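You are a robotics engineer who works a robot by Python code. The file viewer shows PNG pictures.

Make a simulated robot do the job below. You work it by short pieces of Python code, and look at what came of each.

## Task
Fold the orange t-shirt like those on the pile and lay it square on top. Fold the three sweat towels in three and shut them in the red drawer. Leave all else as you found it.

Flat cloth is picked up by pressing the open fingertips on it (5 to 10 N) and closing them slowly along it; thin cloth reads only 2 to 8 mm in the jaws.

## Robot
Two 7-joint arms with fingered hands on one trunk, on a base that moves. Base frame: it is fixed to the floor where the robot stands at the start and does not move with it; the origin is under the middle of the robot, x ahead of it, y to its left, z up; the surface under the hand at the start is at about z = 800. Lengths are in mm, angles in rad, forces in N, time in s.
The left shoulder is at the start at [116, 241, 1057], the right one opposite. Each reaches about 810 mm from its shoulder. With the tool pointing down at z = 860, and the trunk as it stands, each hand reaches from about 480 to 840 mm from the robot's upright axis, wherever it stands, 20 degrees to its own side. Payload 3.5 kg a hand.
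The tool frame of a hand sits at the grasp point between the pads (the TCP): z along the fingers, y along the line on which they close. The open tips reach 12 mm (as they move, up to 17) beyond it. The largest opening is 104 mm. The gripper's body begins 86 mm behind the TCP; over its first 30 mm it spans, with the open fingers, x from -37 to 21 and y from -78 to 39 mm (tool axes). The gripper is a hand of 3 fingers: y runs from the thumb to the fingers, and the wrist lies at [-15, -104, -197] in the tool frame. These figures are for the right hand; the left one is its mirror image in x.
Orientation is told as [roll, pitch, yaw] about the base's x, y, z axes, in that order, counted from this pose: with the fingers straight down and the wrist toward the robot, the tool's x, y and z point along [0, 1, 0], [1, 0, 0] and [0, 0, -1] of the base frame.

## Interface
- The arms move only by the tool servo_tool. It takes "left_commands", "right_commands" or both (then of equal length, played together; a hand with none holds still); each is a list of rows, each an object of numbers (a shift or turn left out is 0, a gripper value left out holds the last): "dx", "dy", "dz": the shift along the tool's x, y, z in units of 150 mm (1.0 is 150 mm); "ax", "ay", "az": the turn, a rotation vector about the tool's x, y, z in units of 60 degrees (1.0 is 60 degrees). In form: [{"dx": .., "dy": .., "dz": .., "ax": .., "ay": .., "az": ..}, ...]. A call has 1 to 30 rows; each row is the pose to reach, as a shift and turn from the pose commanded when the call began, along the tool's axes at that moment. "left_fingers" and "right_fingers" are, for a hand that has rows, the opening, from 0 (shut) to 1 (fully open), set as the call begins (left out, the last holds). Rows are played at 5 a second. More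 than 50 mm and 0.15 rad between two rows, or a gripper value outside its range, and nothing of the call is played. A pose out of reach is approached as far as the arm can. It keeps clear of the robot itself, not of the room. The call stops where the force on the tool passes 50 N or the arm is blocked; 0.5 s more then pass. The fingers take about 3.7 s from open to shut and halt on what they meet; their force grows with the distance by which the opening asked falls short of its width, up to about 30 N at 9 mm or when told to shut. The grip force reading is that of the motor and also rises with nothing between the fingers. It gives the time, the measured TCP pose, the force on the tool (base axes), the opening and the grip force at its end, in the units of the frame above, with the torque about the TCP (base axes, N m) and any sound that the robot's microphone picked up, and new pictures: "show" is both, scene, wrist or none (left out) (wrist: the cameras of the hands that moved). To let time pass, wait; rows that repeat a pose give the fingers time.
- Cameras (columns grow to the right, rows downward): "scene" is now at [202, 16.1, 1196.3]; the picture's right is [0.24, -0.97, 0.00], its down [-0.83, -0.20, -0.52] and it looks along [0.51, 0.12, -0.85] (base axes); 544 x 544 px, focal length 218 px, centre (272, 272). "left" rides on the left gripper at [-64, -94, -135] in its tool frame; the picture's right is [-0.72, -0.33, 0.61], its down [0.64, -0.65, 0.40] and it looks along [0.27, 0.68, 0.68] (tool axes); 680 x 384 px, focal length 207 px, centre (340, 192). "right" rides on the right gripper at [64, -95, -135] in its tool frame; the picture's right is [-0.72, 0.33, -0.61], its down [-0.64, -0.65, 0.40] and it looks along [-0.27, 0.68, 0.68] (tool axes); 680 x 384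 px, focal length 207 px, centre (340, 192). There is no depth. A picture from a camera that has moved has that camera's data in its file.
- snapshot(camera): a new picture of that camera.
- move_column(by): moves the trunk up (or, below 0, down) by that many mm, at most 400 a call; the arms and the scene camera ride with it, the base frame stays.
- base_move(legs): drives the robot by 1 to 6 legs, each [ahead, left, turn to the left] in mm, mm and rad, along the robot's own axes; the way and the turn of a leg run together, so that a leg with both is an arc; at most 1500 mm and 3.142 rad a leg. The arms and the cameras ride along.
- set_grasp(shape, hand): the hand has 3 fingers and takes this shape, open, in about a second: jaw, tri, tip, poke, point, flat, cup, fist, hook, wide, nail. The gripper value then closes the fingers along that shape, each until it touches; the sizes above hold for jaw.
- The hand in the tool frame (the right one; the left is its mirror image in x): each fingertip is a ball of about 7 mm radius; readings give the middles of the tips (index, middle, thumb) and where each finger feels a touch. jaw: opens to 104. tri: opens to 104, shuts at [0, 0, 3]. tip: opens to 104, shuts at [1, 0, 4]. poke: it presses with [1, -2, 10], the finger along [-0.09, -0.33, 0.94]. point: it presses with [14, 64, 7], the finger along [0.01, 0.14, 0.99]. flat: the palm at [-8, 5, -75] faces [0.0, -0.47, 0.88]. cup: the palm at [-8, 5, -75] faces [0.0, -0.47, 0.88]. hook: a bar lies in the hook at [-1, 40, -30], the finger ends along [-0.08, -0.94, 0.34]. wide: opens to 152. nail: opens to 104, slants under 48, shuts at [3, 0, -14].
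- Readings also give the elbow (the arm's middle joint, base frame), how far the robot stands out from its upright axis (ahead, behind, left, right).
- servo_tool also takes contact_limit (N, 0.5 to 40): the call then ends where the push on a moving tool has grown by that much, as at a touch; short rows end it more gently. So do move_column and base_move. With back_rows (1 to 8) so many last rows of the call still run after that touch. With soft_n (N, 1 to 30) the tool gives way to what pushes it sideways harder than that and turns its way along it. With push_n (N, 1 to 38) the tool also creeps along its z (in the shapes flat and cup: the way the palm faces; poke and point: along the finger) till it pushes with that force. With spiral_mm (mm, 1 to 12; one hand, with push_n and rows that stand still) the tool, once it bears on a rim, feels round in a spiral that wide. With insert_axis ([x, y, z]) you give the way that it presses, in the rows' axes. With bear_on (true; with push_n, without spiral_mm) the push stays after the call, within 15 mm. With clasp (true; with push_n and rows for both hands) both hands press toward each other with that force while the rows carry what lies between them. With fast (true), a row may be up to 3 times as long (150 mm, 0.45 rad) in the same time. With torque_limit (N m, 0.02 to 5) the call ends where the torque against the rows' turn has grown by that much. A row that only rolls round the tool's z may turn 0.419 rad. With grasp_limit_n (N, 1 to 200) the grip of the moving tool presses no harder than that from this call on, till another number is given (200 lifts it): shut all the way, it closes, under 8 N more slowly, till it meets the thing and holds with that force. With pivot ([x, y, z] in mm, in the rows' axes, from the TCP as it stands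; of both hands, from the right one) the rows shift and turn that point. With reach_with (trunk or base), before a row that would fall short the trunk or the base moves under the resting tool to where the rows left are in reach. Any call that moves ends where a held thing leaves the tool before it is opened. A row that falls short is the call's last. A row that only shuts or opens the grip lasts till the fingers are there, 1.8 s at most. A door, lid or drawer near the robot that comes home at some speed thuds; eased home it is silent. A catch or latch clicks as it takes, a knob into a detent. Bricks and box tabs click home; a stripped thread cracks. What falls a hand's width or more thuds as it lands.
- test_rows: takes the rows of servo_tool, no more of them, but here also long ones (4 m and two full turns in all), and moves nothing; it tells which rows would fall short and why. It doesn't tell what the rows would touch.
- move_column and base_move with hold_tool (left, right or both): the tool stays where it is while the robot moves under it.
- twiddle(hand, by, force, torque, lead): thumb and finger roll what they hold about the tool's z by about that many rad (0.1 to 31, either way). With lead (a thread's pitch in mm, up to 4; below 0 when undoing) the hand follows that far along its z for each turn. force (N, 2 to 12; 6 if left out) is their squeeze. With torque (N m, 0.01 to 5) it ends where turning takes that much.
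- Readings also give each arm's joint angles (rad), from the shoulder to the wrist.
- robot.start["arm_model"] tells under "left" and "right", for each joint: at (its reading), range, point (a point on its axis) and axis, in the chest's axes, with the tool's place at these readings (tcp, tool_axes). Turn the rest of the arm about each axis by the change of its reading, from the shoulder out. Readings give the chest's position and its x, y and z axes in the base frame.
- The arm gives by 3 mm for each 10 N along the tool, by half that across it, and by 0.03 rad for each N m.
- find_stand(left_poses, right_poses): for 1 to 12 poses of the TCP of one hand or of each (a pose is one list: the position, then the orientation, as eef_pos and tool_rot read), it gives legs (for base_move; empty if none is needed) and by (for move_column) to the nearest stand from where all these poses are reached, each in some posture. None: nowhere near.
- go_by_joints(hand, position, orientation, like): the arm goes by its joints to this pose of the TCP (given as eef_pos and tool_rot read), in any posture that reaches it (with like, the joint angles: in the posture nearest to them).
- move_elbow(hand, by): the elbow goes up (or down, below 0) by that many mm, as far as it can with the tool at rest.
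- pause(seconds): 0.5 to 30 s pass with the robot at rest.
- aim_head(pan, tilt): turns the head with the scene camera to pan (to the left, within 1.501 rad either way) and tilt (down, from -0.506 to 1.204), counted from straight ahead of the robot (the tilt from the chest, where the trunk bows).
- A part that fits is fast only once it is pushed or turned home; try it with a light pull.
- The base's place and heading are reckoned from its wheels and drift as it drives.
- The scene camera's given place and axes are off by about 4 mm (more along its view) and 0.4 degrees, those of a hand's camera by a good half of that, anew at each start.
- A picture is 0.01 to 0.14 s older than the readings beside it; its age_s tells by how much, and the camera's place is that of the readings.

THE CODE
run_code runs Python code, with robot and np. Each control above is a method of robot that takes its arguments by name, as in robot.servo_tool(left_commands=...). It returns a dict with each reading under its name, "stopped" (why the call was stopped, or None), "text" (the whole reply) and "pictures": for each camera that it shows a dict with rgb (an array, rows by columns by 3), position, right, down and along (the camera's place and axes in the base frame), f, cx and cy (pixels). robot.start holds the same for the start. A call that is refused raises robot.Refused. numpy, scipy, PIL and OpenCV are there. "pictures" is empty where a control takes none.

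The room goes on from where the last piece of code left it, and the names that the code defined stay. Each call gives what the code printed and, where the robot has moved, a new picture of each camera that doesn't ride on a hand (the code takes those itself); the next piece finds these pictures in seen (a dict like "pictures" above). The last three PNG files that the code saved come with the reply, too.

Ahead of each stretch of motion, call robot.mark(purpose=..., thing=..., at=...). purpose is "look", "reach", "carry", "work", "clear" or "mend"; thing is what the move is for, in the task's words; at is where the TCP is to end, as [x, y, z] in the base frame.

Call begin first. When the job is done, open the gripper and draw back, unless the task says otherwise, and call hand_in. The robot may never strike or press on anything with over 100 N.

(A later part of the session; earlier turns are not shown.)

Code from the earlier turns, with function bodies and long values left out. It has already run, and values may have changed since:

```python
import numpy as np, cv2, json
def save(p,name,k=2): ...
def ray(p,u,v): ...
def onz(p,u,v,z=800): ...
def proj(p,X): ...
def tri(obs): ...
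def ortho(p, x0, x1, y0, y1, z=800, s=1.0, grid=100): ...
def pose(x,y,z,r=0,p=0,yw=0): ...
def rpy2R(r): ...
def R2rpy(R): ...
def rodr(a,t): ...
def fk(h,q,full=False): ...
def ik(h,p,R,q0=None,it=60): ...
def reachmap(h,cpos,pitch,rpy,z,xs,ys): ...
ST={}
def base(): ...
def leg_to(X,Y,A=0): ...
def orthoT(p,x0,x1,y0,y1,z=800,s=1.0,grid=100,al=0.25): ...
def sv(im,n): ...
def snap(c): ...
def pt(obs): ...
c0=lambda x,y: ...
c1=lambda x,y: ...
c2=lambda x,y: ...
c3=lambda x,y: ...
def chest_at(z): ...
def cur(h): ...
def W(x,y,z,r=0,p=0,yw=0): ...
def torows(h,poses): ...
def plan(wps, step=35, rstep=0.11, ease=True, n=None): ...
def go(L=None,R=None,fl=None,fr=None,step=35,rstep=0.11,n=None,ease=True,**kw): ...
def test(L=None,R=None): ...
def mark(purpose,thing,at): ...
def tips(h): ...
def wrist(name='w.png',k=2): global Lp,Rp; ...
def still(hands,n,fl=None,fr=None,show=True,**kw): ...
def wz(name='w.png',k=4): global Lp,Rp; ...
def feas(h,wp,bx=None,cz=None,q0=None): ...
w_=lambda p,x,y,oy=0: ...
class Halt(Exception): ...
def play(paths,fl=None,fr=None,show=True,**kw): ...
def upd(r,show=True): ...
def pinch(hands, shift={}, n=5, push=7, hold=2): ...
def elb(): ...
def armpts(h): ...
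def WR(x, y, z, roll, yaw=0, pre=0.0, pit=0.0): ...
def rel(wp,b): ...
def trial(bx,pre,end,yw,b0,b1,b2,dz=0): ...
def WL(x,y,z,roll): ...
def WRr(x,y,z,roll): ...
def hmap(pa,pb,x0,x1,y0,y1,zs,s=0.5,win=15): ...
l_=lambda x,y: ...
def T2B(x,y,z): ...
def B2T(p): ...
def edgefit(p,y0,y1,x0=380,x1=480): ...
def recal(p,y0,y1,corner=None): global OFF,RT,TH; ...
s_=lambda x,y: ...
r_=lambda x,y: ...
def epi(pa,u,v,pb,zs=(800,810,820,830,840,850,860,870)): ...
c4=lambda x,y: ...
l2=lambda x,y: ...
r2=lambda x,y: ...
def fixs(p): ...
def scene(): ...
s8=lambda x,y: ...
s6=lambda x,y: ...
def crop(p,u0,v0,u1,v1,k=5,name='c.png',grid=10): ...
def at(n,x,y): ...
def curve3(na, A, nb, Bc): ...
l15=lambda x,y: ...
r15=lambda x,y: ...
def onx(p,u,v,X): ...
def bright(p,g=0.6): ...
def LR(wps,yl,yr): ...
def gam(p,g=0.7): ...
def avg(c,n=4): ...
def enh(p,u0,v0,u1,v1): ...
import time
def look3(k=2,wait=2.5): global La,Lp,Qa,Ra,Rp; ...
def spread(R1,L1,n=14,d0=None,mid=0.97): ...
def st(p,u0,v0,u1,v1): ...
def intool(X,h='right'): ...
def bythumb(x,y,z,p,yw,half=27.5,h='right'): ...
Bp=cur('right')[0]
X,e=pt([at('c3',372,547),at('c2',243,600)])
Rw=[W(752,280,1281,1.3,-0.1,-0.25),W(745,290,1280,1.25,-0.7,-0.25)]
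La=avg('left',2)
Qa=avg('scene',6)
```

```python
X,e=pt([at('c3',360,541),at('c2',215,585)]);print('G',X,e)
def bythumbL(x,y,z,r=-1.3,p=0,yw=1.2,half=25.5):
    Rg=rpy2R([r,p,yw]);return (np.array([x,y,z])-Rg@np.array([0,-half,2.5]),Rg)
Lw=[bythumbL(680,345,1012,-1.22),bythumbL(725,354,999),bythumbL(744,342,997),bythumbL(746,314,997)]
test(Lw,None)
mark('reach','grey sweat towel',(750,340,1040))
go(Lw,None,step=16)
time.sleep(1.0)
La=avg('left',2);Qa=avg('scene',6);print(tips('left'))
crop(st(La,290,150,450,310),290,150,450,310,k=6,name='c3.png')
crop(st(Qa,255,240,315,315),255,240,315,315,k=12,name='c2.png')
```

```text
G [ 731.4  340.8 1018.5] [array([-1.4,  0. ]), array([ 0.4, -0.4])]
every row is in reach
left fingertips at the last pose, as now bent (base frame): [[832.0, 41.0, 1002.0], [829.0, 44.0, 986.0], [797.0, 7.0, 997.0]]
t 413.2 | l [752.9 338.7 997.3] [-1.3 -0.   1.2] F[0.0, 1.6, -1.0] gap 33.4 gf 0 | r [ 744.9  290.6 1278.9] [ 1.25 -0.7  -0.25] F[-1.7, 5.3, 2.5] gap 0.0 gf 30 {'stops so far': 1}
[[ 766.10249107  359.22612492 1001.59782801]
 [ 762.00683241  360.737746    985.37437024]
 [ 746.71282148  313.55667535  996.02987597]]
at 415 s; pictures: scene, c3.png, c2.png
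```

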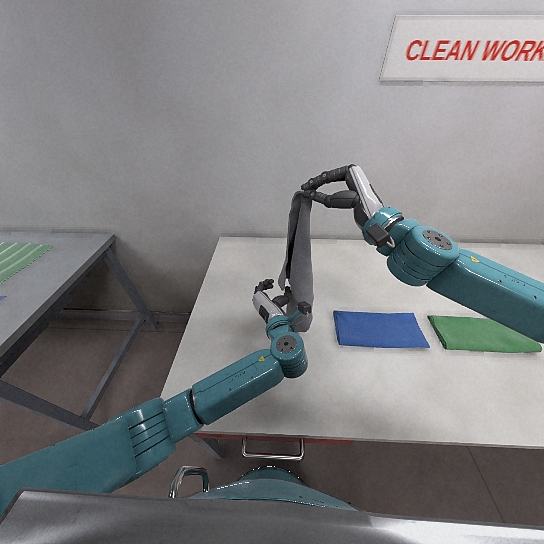

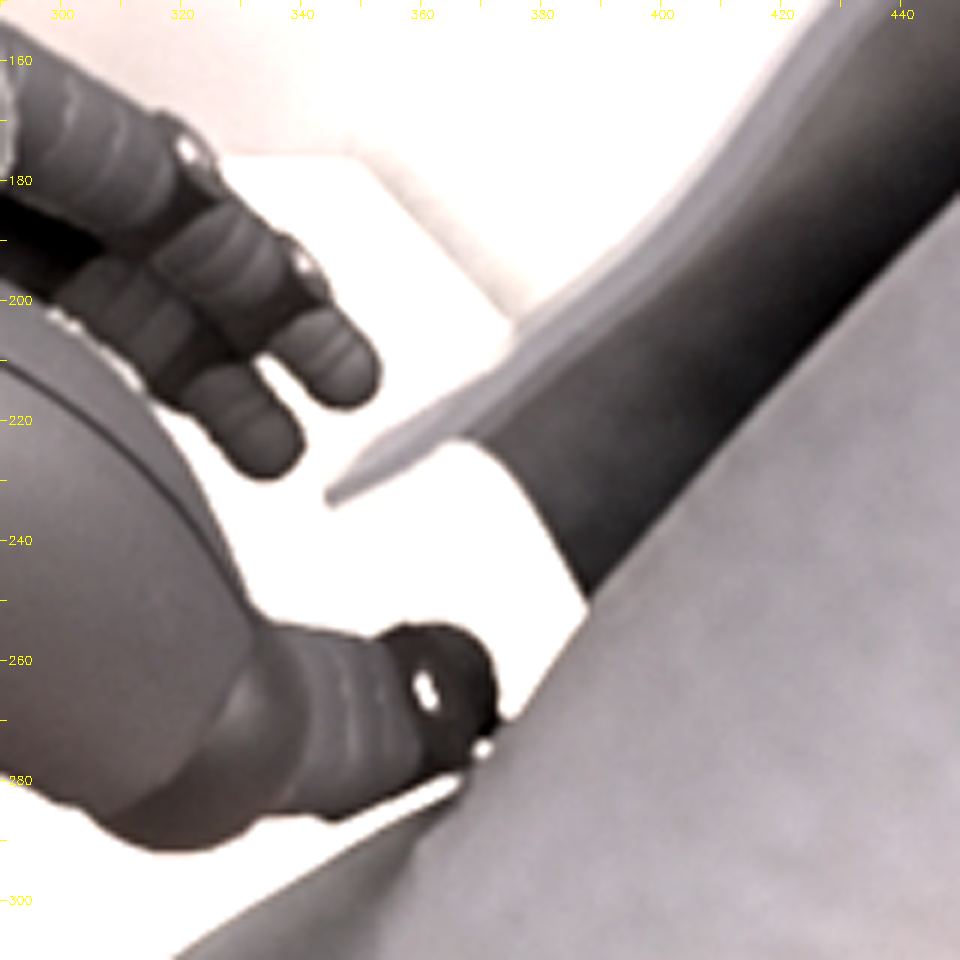

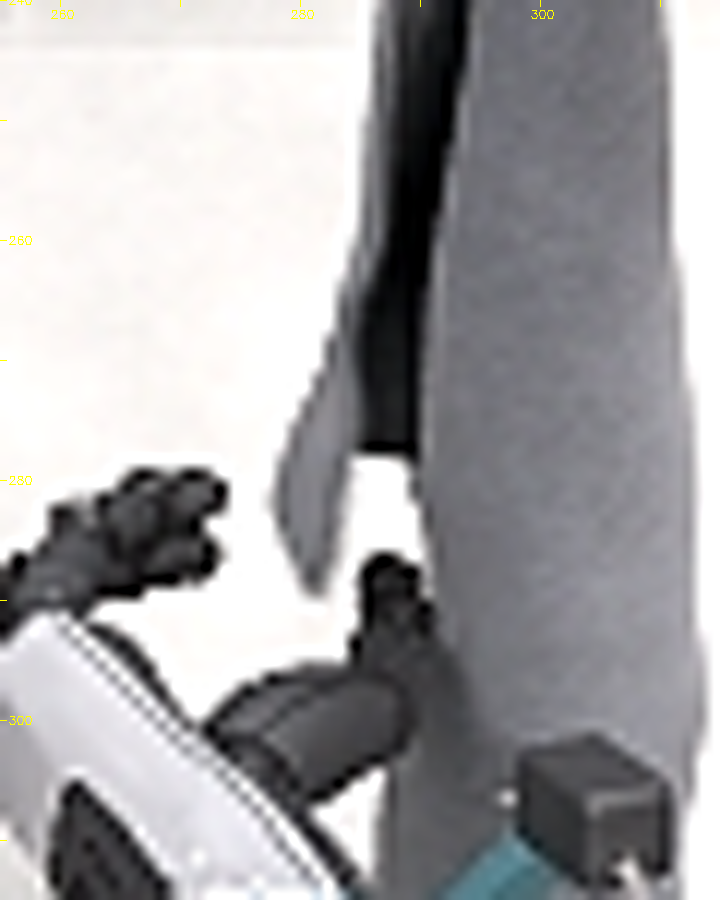

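```python
G,e=pt([at('c3',330,497),at('c2',316,596)]);print('G',G,e,intool(G,'left'))
print('short',curve3('c3',[(420,450),(520,375),(640,280),(760,130)],'c2',[(316,596),(335,560),(345,480),(352,380),(355,310),(378,240),(380,100)]))
print('long',curve3('c3',[(400,462),(455,438)],'c2',[(316,596),(290,555),(274,500),(282,440),(310,400)]))
```

```text
G [ 723.6  330.5 1015.9] [array([-1., -0.]), array([ 0.2, -0.2])] [-11.5 -18.2 -28.4]
short [([727.0, 327.0, 1027.0], 0.1), ([733.0, 326.0, 1040.0], 0.0), ([741.0, 325.0, 1054.0], 0.1), ([736.0, 325.0, 1075.0], 0.0)]
long [([771.0, 342.0, 997.0], 0.0), ([781.0, 341.0, 1001.0], 0.0)]
at 415 s; pictures: none, as the robot has not moved
```

```python
go([W(746,336,1028,-1.3,0,1.2)],None,n=5)
still(['left'],7,fl=0)
print([intool(t,'left') for t in tips('left')],np.linalg.norm(cur('left')[0]-cur('right')[0]))
La=avg('left',2);Qa=avg('scene',4)
crop(st(La,290,150,450,310),290,150,450,310,k=6,name='c3.png')
crop(st(Qa,255,240,315,315),255,240,315,315,k=12,name='c2.png')
```

```text
t 416.9 | l [ 745.6  336.4 1028.1] [-1.3  0.   1.2] F[-0.1, 1.0, -1.4] gap 33.4 gf 0 | r [ 744.9  290.7 1278.9] [ 1.25 -0.7  -0.25] F[-1.4, 5.2, 2.7] gap 0.0 gf 30 {'stops so far': 1}
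t 420.1 | l [ 745.5  336.1 1028.3] [-1.3  0.   1.2] F[-0.1, 1.1, -0.5] gap 0.0 gf 31 | r [ 744.9  290.7 1278.7] [ 1.25 -0.7  -0.25] F[-1.5, 5.3, 1.9] gap 0.0 gf 30 {'stops so far': 1}
[array([-7.1,  2. ,  4.2]), array([10.9,  1.2,  3. ]), array([ 2.8, -7.5,  3.2])] 254.4976620717763
at 420 s; pictures: scene, c3.png, c2.png
```

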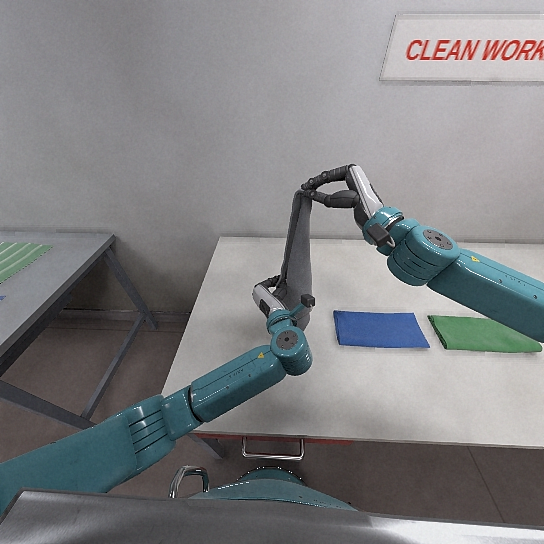

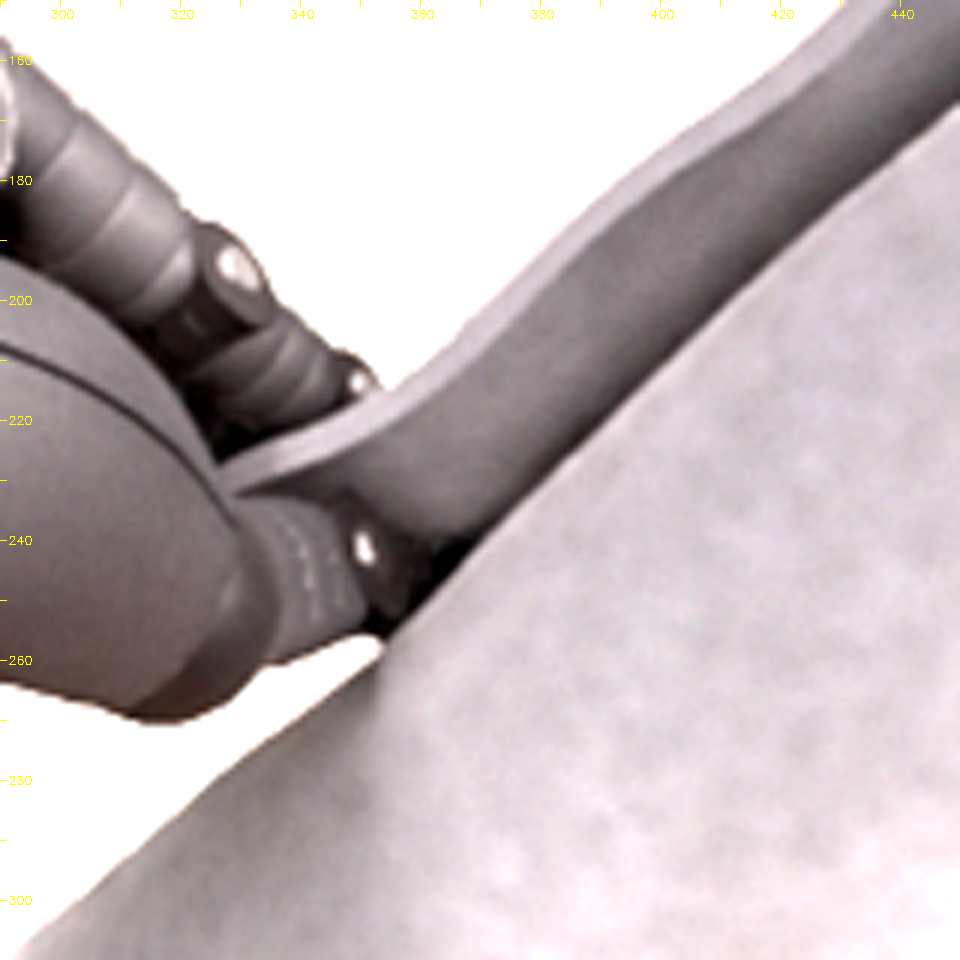

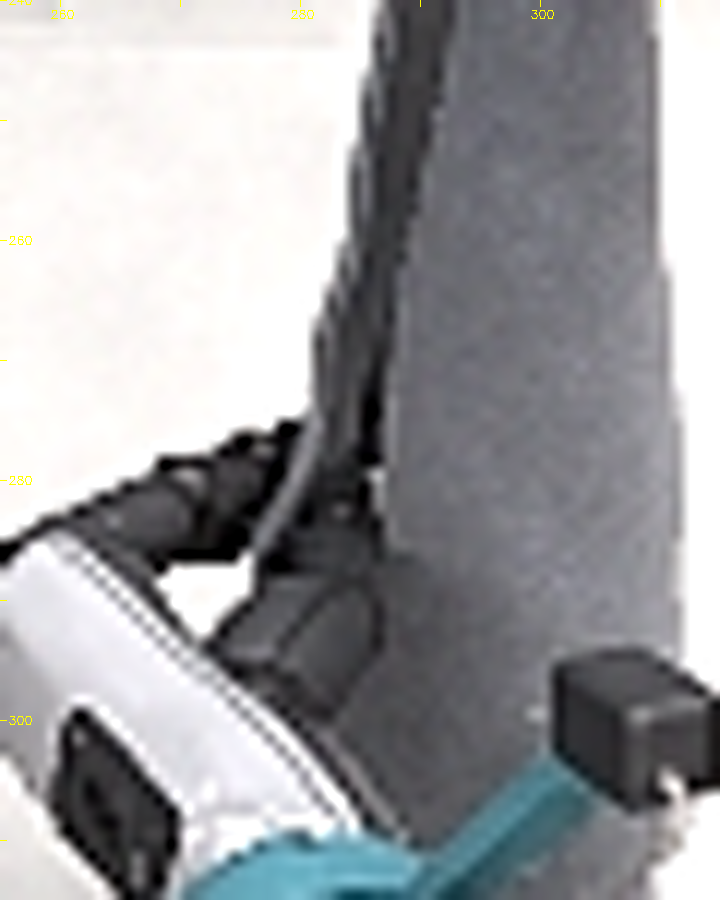

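```python
bx,by,ba=base()
print(B2T(ST['chest position'])-[bx,by,0])
for z in (730,790,900):
  for d in (200,160,130,100,60,20):
    t=robot.test_rows(left_commands=torows('left',[W(bx+450,by+250,950,0,0,0),W(bx+300,by+60,z+40,-0.3,0.5,-0.8),W(bx+d,by,z,-0.3,0.9,-0.8)]))['text'].split('\n')[0]
    print(z,d,t[:170])
```

```text
[  24.74400649    1.54730183 1288.8       ]
730 200 every row is in reach
730 160 every row is in reach
730 130 every row is in reach
730 100 left hand would fall short: row 3 (row 3: the arm would meet the robot's body; short by 17.0 mm and 0.035 rad; no clear posture reaches the last pose from here; it does w
730 60 left hand would fall short: row 3 (row 3: the arm would meet the robot's body; short by 57.0 mm and 0.105 rad; no clear posture reaches the last pose from here; it does w
730 20 left hand would fall short: row 3 (row 3: the arm would meet the robot's body; short by 96.0 mm and 0.157 rad; no clear posture reaches the last pose from here; it does w
790 200 every row is in reach
790 160 every row is in reach
790 130 every row is in reach
790 100 left hand would fall short: row 3 (row 3: the arm would meet the robot's body; short by 15.0 mm and 0.035 rad; no clear posture reaches the last pose from here; it does w
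790 60 left hand would fall short: row 3 (row 3: the arm would meet the robot's body; short by 50.0 mm and 0.105 rad; no clear posture reaches the last pose from here; it does w
790 20 left hand would fall short: row 3 (row 3: the arm would meet the robot's body; short by 96.0 mm and 0.157 rad; no clear posture reaches the last pose from here; it does w
900 200 every row is in reach
900 160 every row is in reach
900 130 left hand would fall short: row 3 (row 3: the arm would meet the robot's body; short by 40.0 mm and 0.087 rad; the last pose is in reach with the trunk moved by 50.0 mm; 
900 100 left hand would fall short: row 3 (row 3: the arm would meet the robot's body; short by 89.0 mm and 0.192 rad; the last pose is in reach with the trunk moved by 100.0 mm;
900 60 left hand would fall short: row 3 (row 3: the arm would meet the robot's body; short by 138.0 mm and 0.262 rad; no clear posture reaches the last pose from here; it does 
900 20 left hand would fall short: row 3 (row 3: the arm would meet the robot's body; short by 184.0 mm and 0.297 rad; no clear posture reaches the last pose from here; it does
at 420 s; pictures: scene
```

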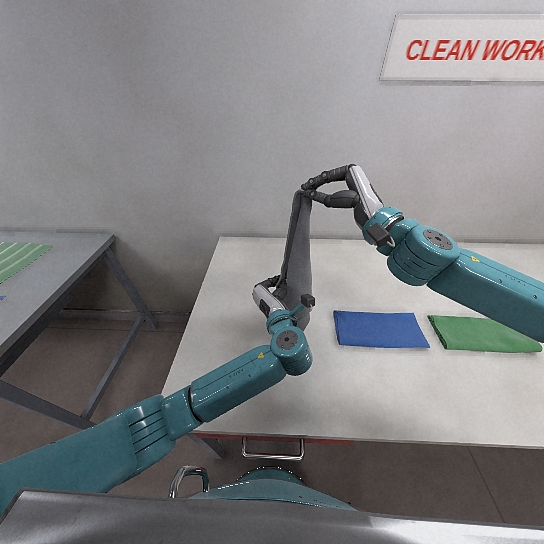

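```python
Lw,Rw=spread(W(640,212,1185,1.0,-0.3,0),W(640,458,1185,0,-0.3,0),n=20)
print(feas('left',Lw));print(feas('right',Rw));test(Lw,Rw)
print([round(w[0][2]) for w in Rw],[round(w[0][2]) for w in Lw])
```

```text
ok(1.64) ok(1.70) ok(1.76) ok(1.84) ok(1.91) ok(1.99) ok(2.07) ok(2.14) ok(2.21) ok(2.27) ok(2.33) ok(2.37) ok(2.40) ok(2.42) ok(2.43) ok(2.44) ok(2.43) ok(2.42) ok(2.41) ok(2.40)
ok(2.07) ok(2.08) ok(2.10) ok(2.12) ok(2.14) ok(2.16) ok(2.18) ok(2.20) ok(2.22) ok(2.24) ok(2.26) ok(2.28) ok(2.29) ok(2.31) ok(2.32) ok(2.33) ok(2.34) ok(2.34) ok(2.35) ok(2.35)
every row is in reach
left fingertips at the last pose, as now bent (base frame): [[754.0, 173.0, 1181.0], [760.0, 190.0, 1182.0], [748.0, 185.0, 1179.0]]
right fingertips at the last pose, as now bent (base frame): [[662.0, -42.0, 1189.0], [664.0, -51.0, 1175.0], [657.0, -44.0, 1181.0]]
[1276, 1273, 1270, 1265, 1261, 1255, 1250, 1244, 1238, 1232, 1226, 1220, 1214, 1208, 1203, 1198, 1194, 1190, 1187, 1185] [1028, 1029, 1031, 1033, 1037, 1042, 1048, 1056, 1066, 1076, 1088, 1100, 1113, 1126, 1138, 1150, 1161, 1171, 1179, 1185]
at 420 s; pictures: scene
```

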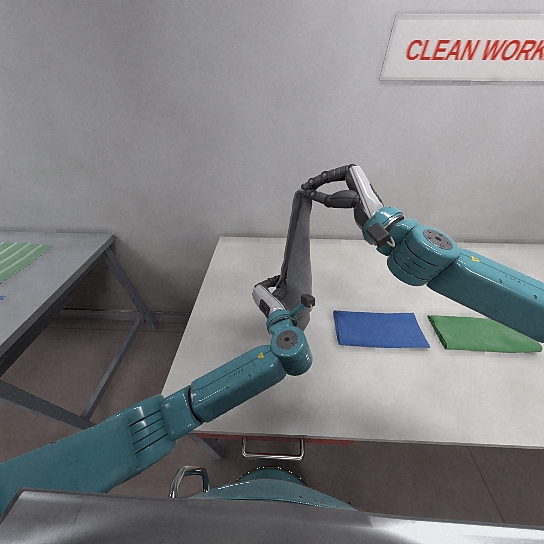

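```python
n=len(Lw)
bump=[42*np.sin(np.pi*(i+1)/n) for i in range(n)]
Lw2=[(w[0]+[0,0,b],w[1]) for w,b in zip(Lw,bump)];Rw2=[(w[0]+[0,0,b],w[1]) for w,b in zip(Rw,bump)]
t=robot.test_rows(left_commands=torows('left',Lw2),right_commands=torows('right',Rw2))['text'];print(t)
assert t.startswith('every')
mark('work','grey sweat towel',(640,458,1185))
play({'left':Lw2,'right':Rw2})
look3(wait=2);print(elb())
crop(gam(Qa,0.9),170,220,380,400,k=5,name='c2.png')
```

```text
every row is in reach
left fingertips at the last pose, as now bent (base frame): [[754.0, 173.0, 1181.0], [760.0, 190.0, 1182.0], [748.0, 185.0, 1179.0]]
right fingertips at the last pose, as now bent (base frame): [[662.0, -42.0, 1189.0], [664.0, -51.0, 1175.0], [657.0, -44.0, 1181.0]]
t 424.5 | l [ 641.2  459.1 1184.8] [-0.01 -0.3   0.  ] F[0.7, -0.8, -0.9] gap 0.0 gf 30 | r [ 639.4  212.1 1185.9] [ 1.  -0.3  0. ] F[-0.8, 4.1, 1.9] gap 0.0 gf 30 {'stops so far': 1}
left elbow [ 505.  719. 1206.] [1.269, 0.567, -0.949, 2.417, 0.599, -2.009, 1.253]
right elbow [ 350. -190. 1264.] [1.379, 1.321, -1.459, 2.374, 0.442, -0.335, 1.997]
None
at 427 s; pictures: scene, w.png, c2.png
```

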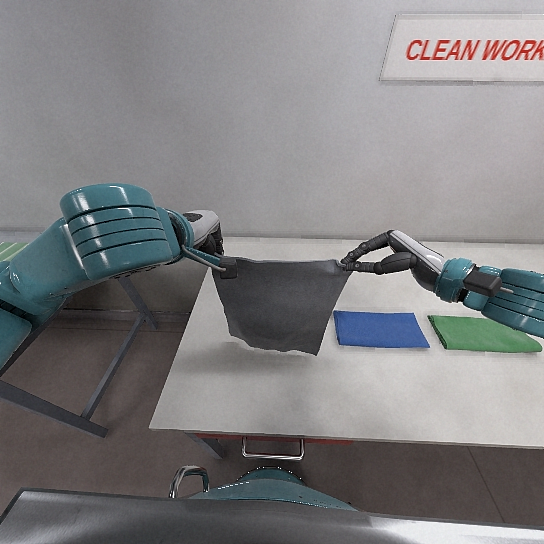

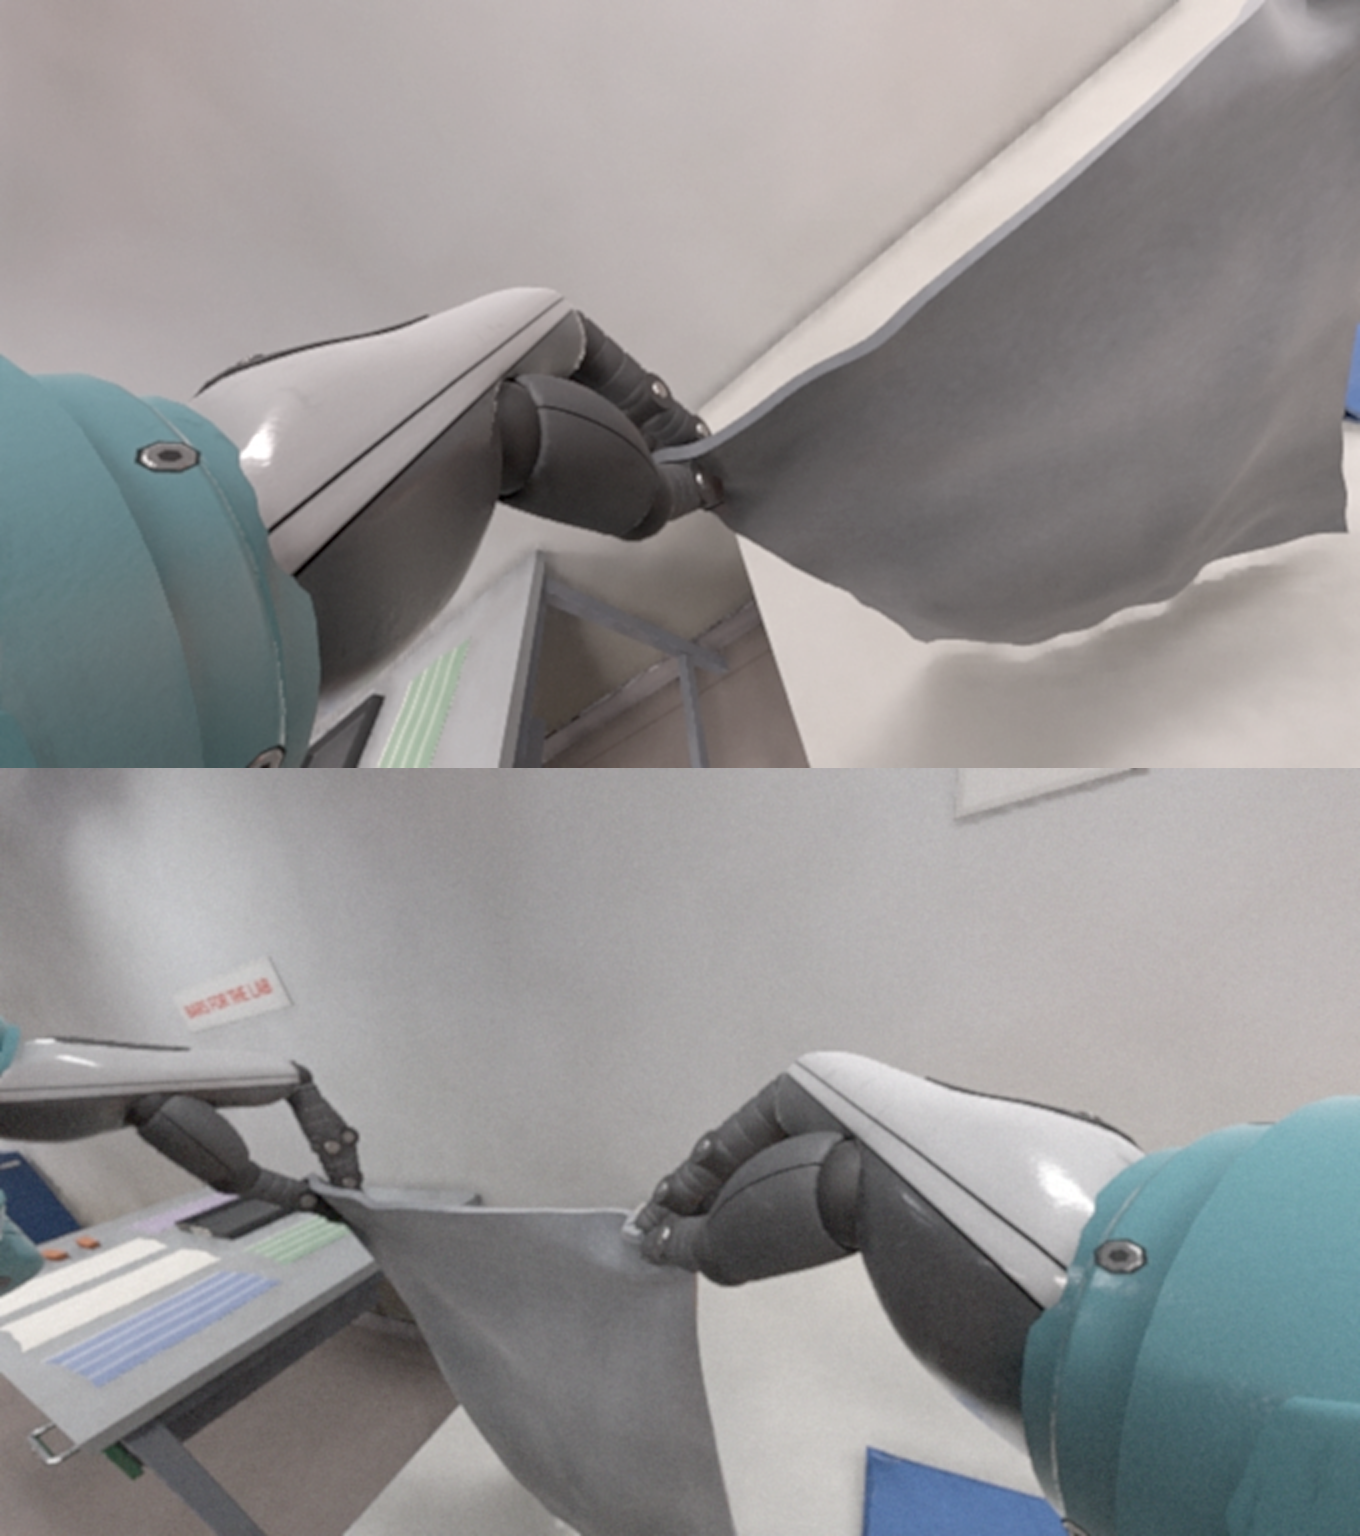

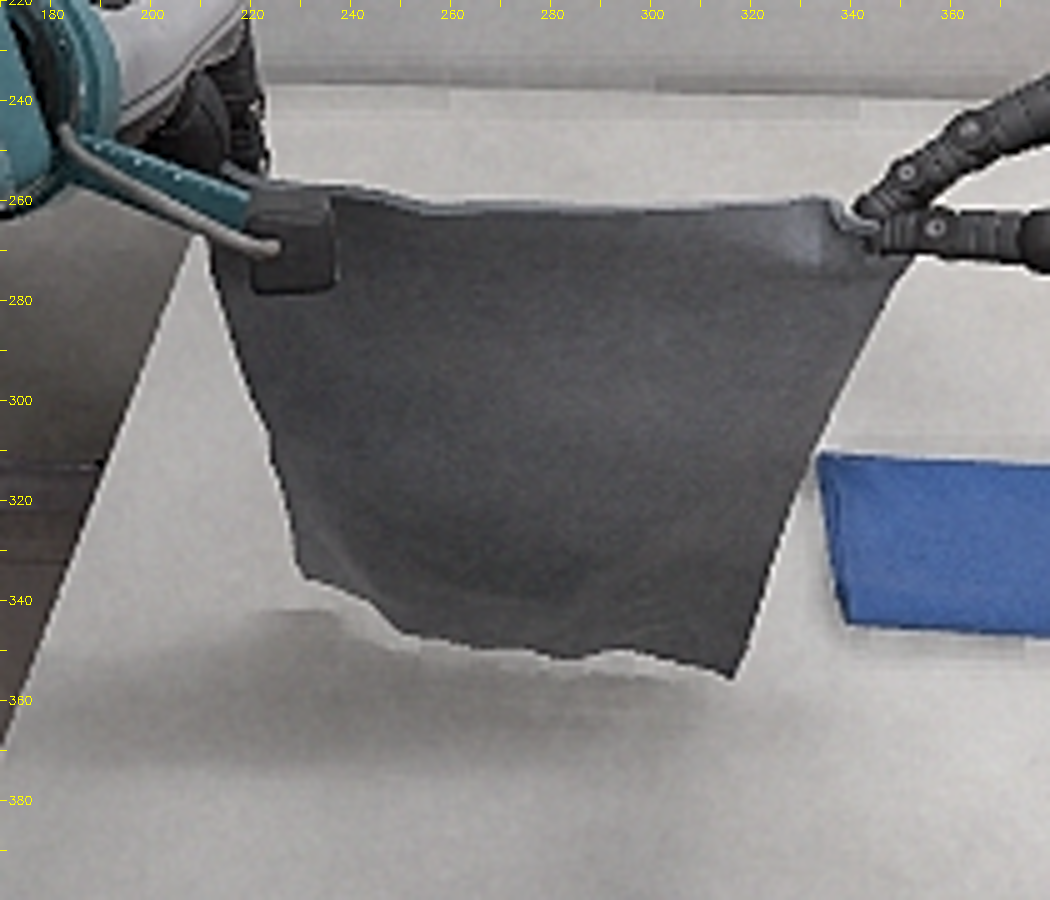

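```python
print('BL',pt([l2(928,641),at('c2',305,577)]),'BR',pt([l2(1347,531),at('c2',735,679)]))
print('bm',pt([l2(1030,645),at('c2',400,632)]),pt([l2(1165,601),at('c2',560,658)]))
print('top kink',pt([l2(880,338),at('c2',425,205),r2(465,1208)]))
print('TL',pt([r2(308,1182),at('c2',222,168)]),'top right',pt([r2(628,1213),at('c2',822,199)]))
```

```text
BL (array([672.4, 476.6, 856.6]), [array([-0.6,  0.6]), array([ 0.5, -0.1])]) BR (array([629.1, 220.9, 839.2]), [array([-0.1, -0.8]), array([-0.2,  0.3])])
bm (array([639.8, 413.8, 857.9]), [array([-0.7,  1.3]), array([ 0.7, -0.3])]) (array([635. , 322.7, 842.7]), [array([ 0.1, -0.5]), array([-0.2,  0.2])])
top kink (array([ 659.5,  376.7, 1167.6]), [array([-11.9,   2.2]), array([ 5. , -0.2]), array([-3.7,  3.8])])
TL (array([ 626.9,  454.1, 1206.8]), [array([ 0.4, -0.9]), array([-0. ,  0.6])]) top right (array([ 647.4,  234.7, 1187.6]), [array([-0.2,  0.9]), array([ 0.1, -0.4])])
at 427 s; pictures: none, as the robot has not moved
```

```python
mark('carry','grey sweat towel',(495,335,1185))
upd(robot.base_move(legs=[leg_to(62,335,0)]))
print(base())
yl,yr=cur('left')[0][1],cur('right')[0][1];x0=cur('right')[0][0]
Rw=[W(x0+8,yr,1160,1.0,-0.3,0),W(535,yr,1132,0.98,-0.28,0),W(580,yr,1088,0.95,-0.22,0.02),W(655,yr,1010,0.9,-0.12,0.06),W(720,yr,945,0.85,-0.05,0.1)]
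Lw=[W(x0+8,yl,1143,0,-0.3,0),W(533,yl,1114,0,-0.28,0),W(576,yl,1071,0,-0.22,0),W(648,yl,994,0,-0.12,0),W(711,yl,930,0,-0.05,0)]
t=robot.test_rows(left_commands=torows('left',Lw),right_commands=torows('right',Rw))['text'];print(t)
assert t.startswith('every')
mark('work','grey sweat towel',(810,335,940))
go(Lw,Rw,step=26)
upd(robot.base_move(legs=[leg_to(base()[0]+90,base()[1],base()[2])]))
look3(wait=0.5);print(elb(),base())
sv(orthoT(Qa,380,1000,0,700,z=805,s=1.5,grid=50),'o.png')
```

```text
t 428.8 | l [ 495.5  458.7 1184.6] [-0.  -0.3  0. ] F[0.5, -0.3, -0.9] gap 0.0 gf 31 | r [ 494.1  212.2 1185.7] [ 1.  -0.3 -0. ] F[-1.2, 4.1, 1.4] gap 0.0 gf 30 {'stops so far': 1}
[ 59.5201248  337.05541489   0.00475264]
every row is in reach
left fingertips at the last pose, as now bent (base frame): [[818.0, 147.0, 926.0], [824.0, 164.0, 927.0], [813.0, 159.0, 926.0]]
right fingertips at the last pose, as now bent (base frame): [[737.0, -72.0, 947.0], [735.0, -82.0, 933.0], [730.0, -76.0, 941.0]]
t 433.4 | l [710.  458.4 929.6] [-0.   -0.05  0.  ] F[-0.3, -1.3, -0.4] gap 0.0 gf 30 | r [719.8 212.1 945. ] [ 0.85 -0.05  0.1 ] F[-0.9, 4.2, 0.9] gap 0.0 gf 30 {'stops so far': 1}
t 434.8 | l [802.  457.7 929.2] [-0.   -0.05  0.  ] F[-0.1, -1.8, 0.1] gap 0.0 gf 30 | r [811.3 211.4 944.4] [ 0.85 -0.05  0.1 ] F[-0.3, 3.5, 0.5] gap 0.0 gf 30 {'stops so far': 1}
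left elbow [ 459.  633. 1149.] [1.121, 0.278, -1.173, 1.068, 0.515, -1.014, 0.86]
right elbow [ 476.   20. 1201.] [1.4, 0.325, -2.22, 0.602, 0.447, 0.565, 2.321]
None [150.05483299 341.96628167   0.00175264]
at 435 s; pictures: scene, w.png, o.png
```

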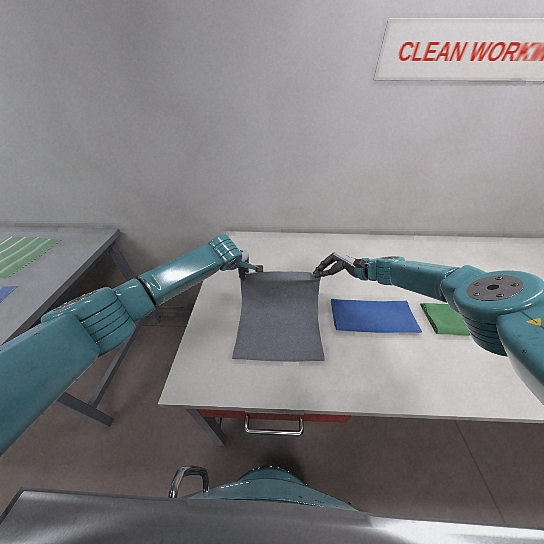

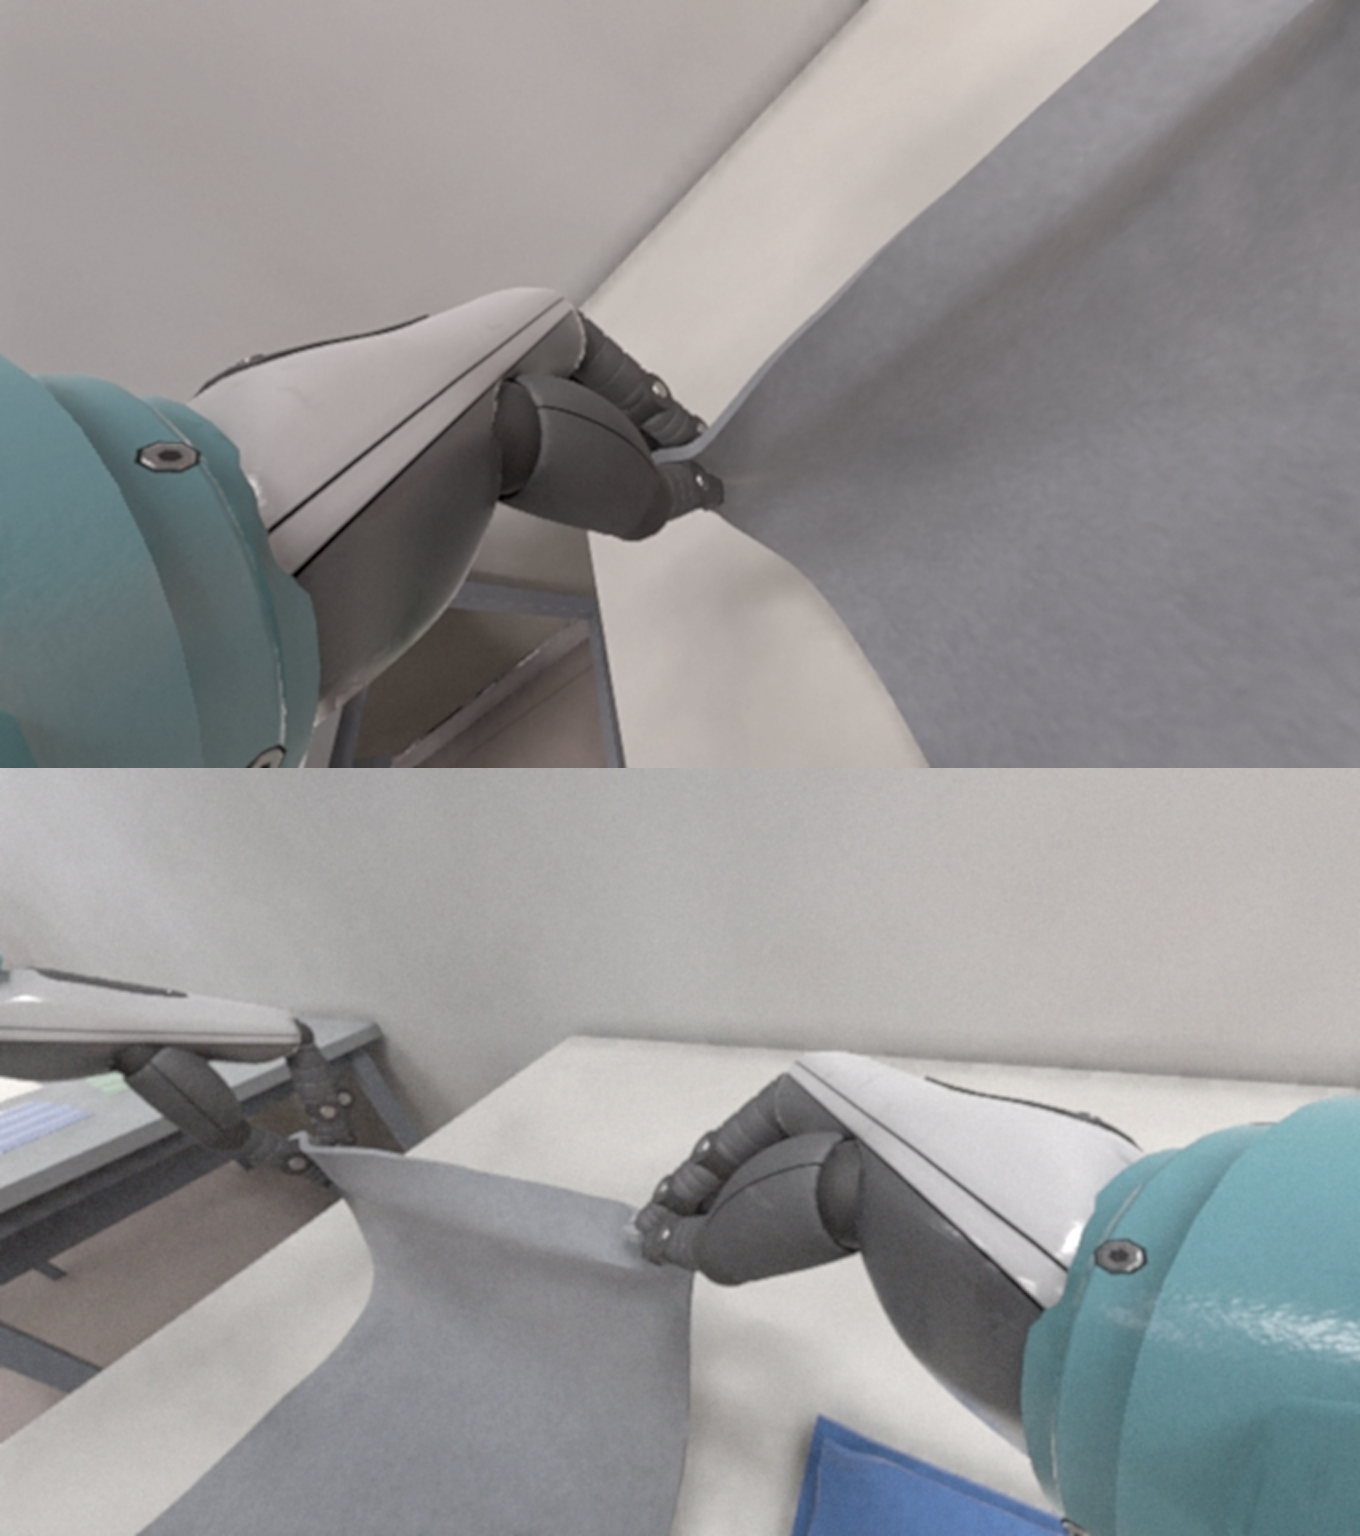

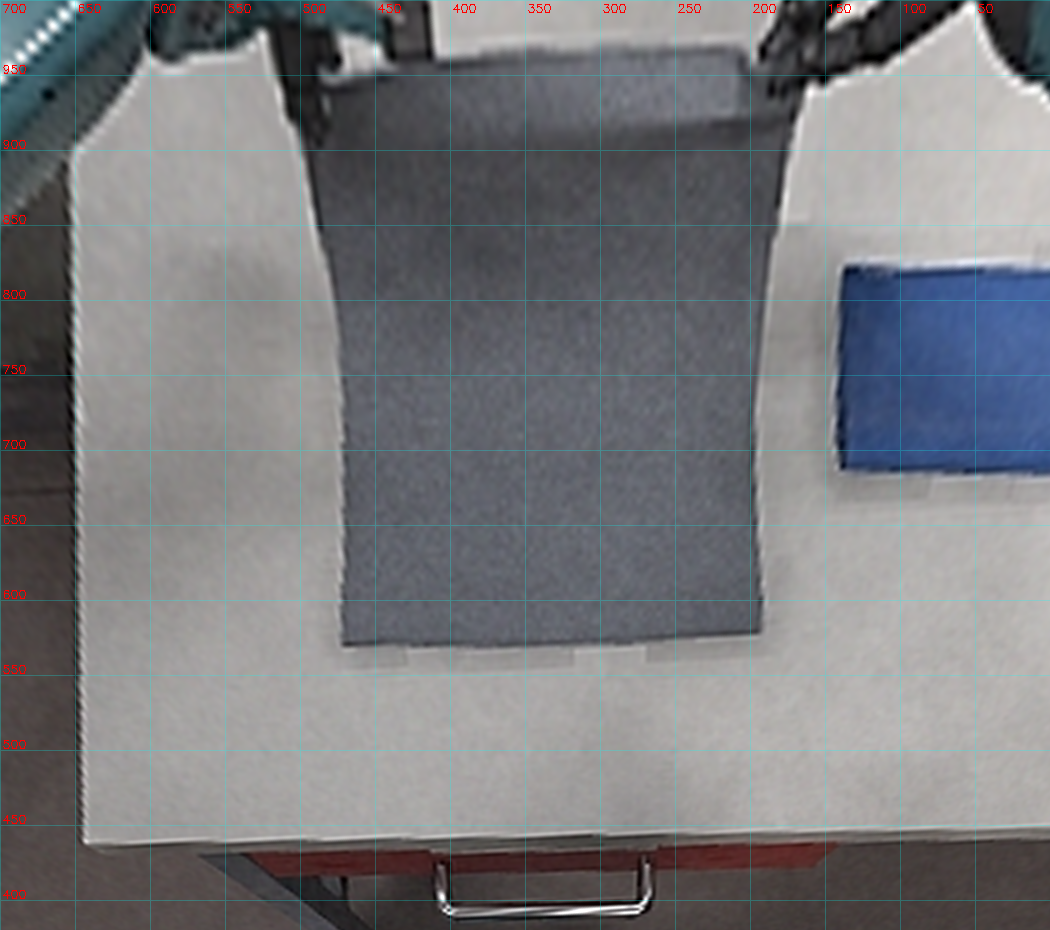

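```python
yl,yr=457,210.5
Rw=[W(830,yr,918,0.8,-0.08,0.15),W(815,yr,905,0.7,-0.2,0.3),W(780,yr,880,0.5,-0.42,0.55),W(742,yr,834,0.3,-0.6,0.8)]
Lw=[W(826,yl,906,0,-0.08,0),W(812,yl,896,0,-0.22,0),W(780,yl,874,0,-0.45,0),W(742,yl,832,0,-0.7,0)]
t=robot.test_rows(left_commands=torows('left',Lw),right_commands=torows('right',Rw))['text'];print(t)
assert t.startswith('every')
mark('work','grey sweat towel',(742,335,832))
go(Lw,Rw,step=20)
look3(wait=0.3);print(elb())
sv(orthoT(Qa,500,950,100,600,z=808,s=2,grid=50),'o.png')
```

```text
right hand would fall short: row 1, 2, 3, 4 (row 1: the arm is stretched; short by 19.0 mm and 0.052 rad; the last pose is in reach with the trunk moved by -100.0 mm; with reach_with the robot looks for a place from which the rows are in reach)
left fingertips at the last pose, as now bent (base frame): [[847.0, 133.0, 830.0], [853.0, 150.0, 831.0], [844.0, 144.0, 825.0]]
right fingertips at the last pose, as now bent (base frame): [[753.0, -79.0, 834.0], [762.0, -92.0, 829.0], [752.0, -88.0, 829.0]]
Traceback (most recent call last):
  File "code158", line 5, in <module>
    assert t.startswith('every')
           ~~~~~~~~~~~~^^^^^^^^^
AssertionError
at 435 s; pictures: scene
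```

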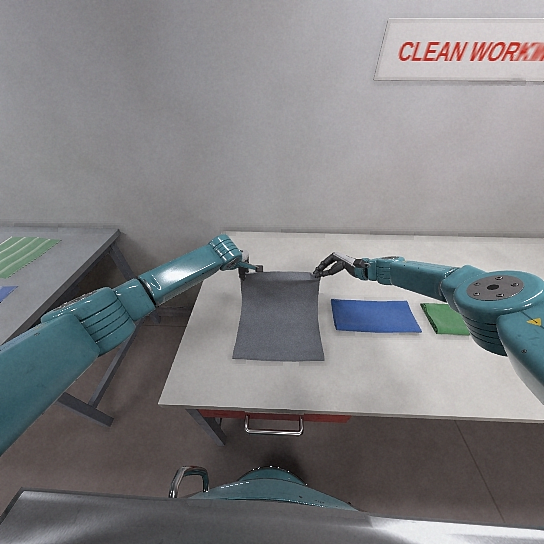

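```python
mark('work','grey sweat towel',(742,335,832))
upd(robot.move_column(by=-32))
yl,yr=457,210.5
Rw=[W(820,yr,902,0.7,-0.18,0.3),W(785,yr,878,0.5,-0.42,0.55),W(742,yr,834,0.3,-0.6,0.8)]
Lw=[W(818,yl,892,0,-0.2,0),W(785,yl,872,0,-0.45,0),W(742,yl,832,0,-0.7,0)]
t=robot.test_rows(left_commands=torows('left',Lw),right_commands=torows('right',Rw))['text'];print(t)
if t.startswith('every'):
    go(Lw,Rw,step=18)
    look3(wait=0.3);print(elb())
    sv(orthoT(Qa,500,950,100,600,z=808,s=2,grid=50),'o.png')
```

```text
t 436.1 | l [801.7 457.9 897.8] [-0.   -0.05  0.  ] F[-0.1, -1.6, -0.4] gap 0.0 gf 30 | r [811.3 212.1 913. ] [ 0.85 -0.05  0.1 ] F[-0.5, 3.5, 0.9] gap 0.0 gf 30 {'stops so far': 1}
every row is in reach
left fingertips at the last pose, as now bent (base frame): [[848.0, 133.0, 830.0], [853.0, 150.0, 830.0], [845.0, 144.0, 825.0]]
right fingertips at the last pose, as now bent (base frame): [[752.0, -80.0, 834.0], [762.0, -93.0, 828.0], [752.0, -88.0, 829.0]]
t 437.3 | l [817.7 456.5 891. ] [ 0.   -0.23  0.  ] F[-0.4, -1.9, 0.2] gap 0.0 gf 30 | r [817.6 211.2 903.5] [ 0.72 -0.18  0.28] F[-0.2, 3.8, 0.8] gap 0.0 gf 30 {'right hand out of reach, approached as far as the arm can': 'row 4 (row 4: the arm is stretched; short by 4.0 mm and 0.052 rad)', 'stops so far': 1}
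Traceback (most recent call last):
  File "code159", line 8, in <module>
    go(Lw,Rw,step=18)
    ~~^^^^^^^^^^^^^^^
  File "code11", line 47, in go
    return play(plan(w,step,rstep,ease,n),fl,fr,**kw)
  File "code23", line 12, in play
    if bad and not kw.get('contact_limit'): raise Halt(str(r['stopped']))
                                            ^^^^^^^^^^^^^^^^^^^^^^^^^^^^^
Halt: None
at 437 s; pictures: scene
```

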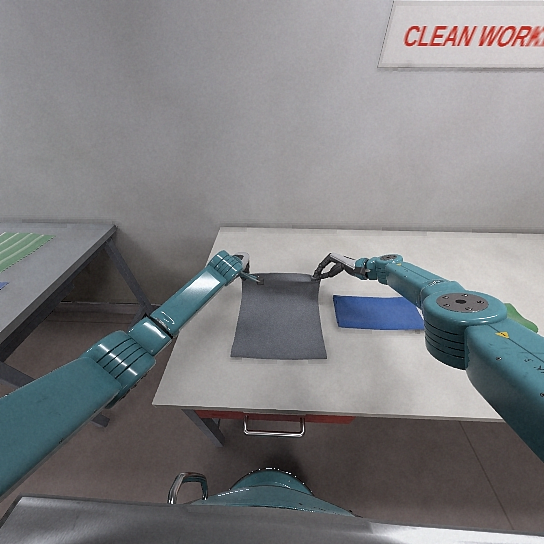

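```python
def gochk(L=None,R=None,step=35,rstep=0.11,n=None,ease=True,**kw):
    w={}
    if L:w['left']=L
    if R:w['right']=R
    P=plan(w,step,rstep,ease,n)
    t=robot.test_rows(**{h+'_commands':torows(h,p[:30]) for h,p in P.items()})['text']
    if not t.startswith('every'):
        print(t);raise Halt('not run')
    return play(P,**kw)
Rw=[W(785,yr,880,0.52,-0.36,0.42),W(742,yr,834,0.3,-0.6,0.75)]
Lw=[W(785,yl,872,0,-0.45,0),W(742,yl,832,0,-0.7,0)]
gochk(Lw,Rw,step=18)
look3(wait=0.3);print(elb())
sv(orthoT(Qa,500,950,100,600,z=808,s=2,grid=50),'o.png')
```

```text
t 439.9 | l [740.7 456.  832.1] [-0.  -0.7 -0. ] F[0.1, -2.2, -0.9] gap 0.0 gf 30 | r [742.5 210.  833.3] [ 0.3  -0.6   0.75] F[-0.3, 5.3, 1.1] gap 0.0 gf 29 {'stops so far': 1}
left elbow [300. 617. 971.] [0.344, 0.194, -0.654, 1.374, -1.005, -0.579, 1.412]
right elbow [ 426.  -18. 1084.] [0.995, 0.478, -1.475, 0.745, -0.002, 0.675, 1.262]
None
at 440 s; pictures: scene, w.png, o.png
```

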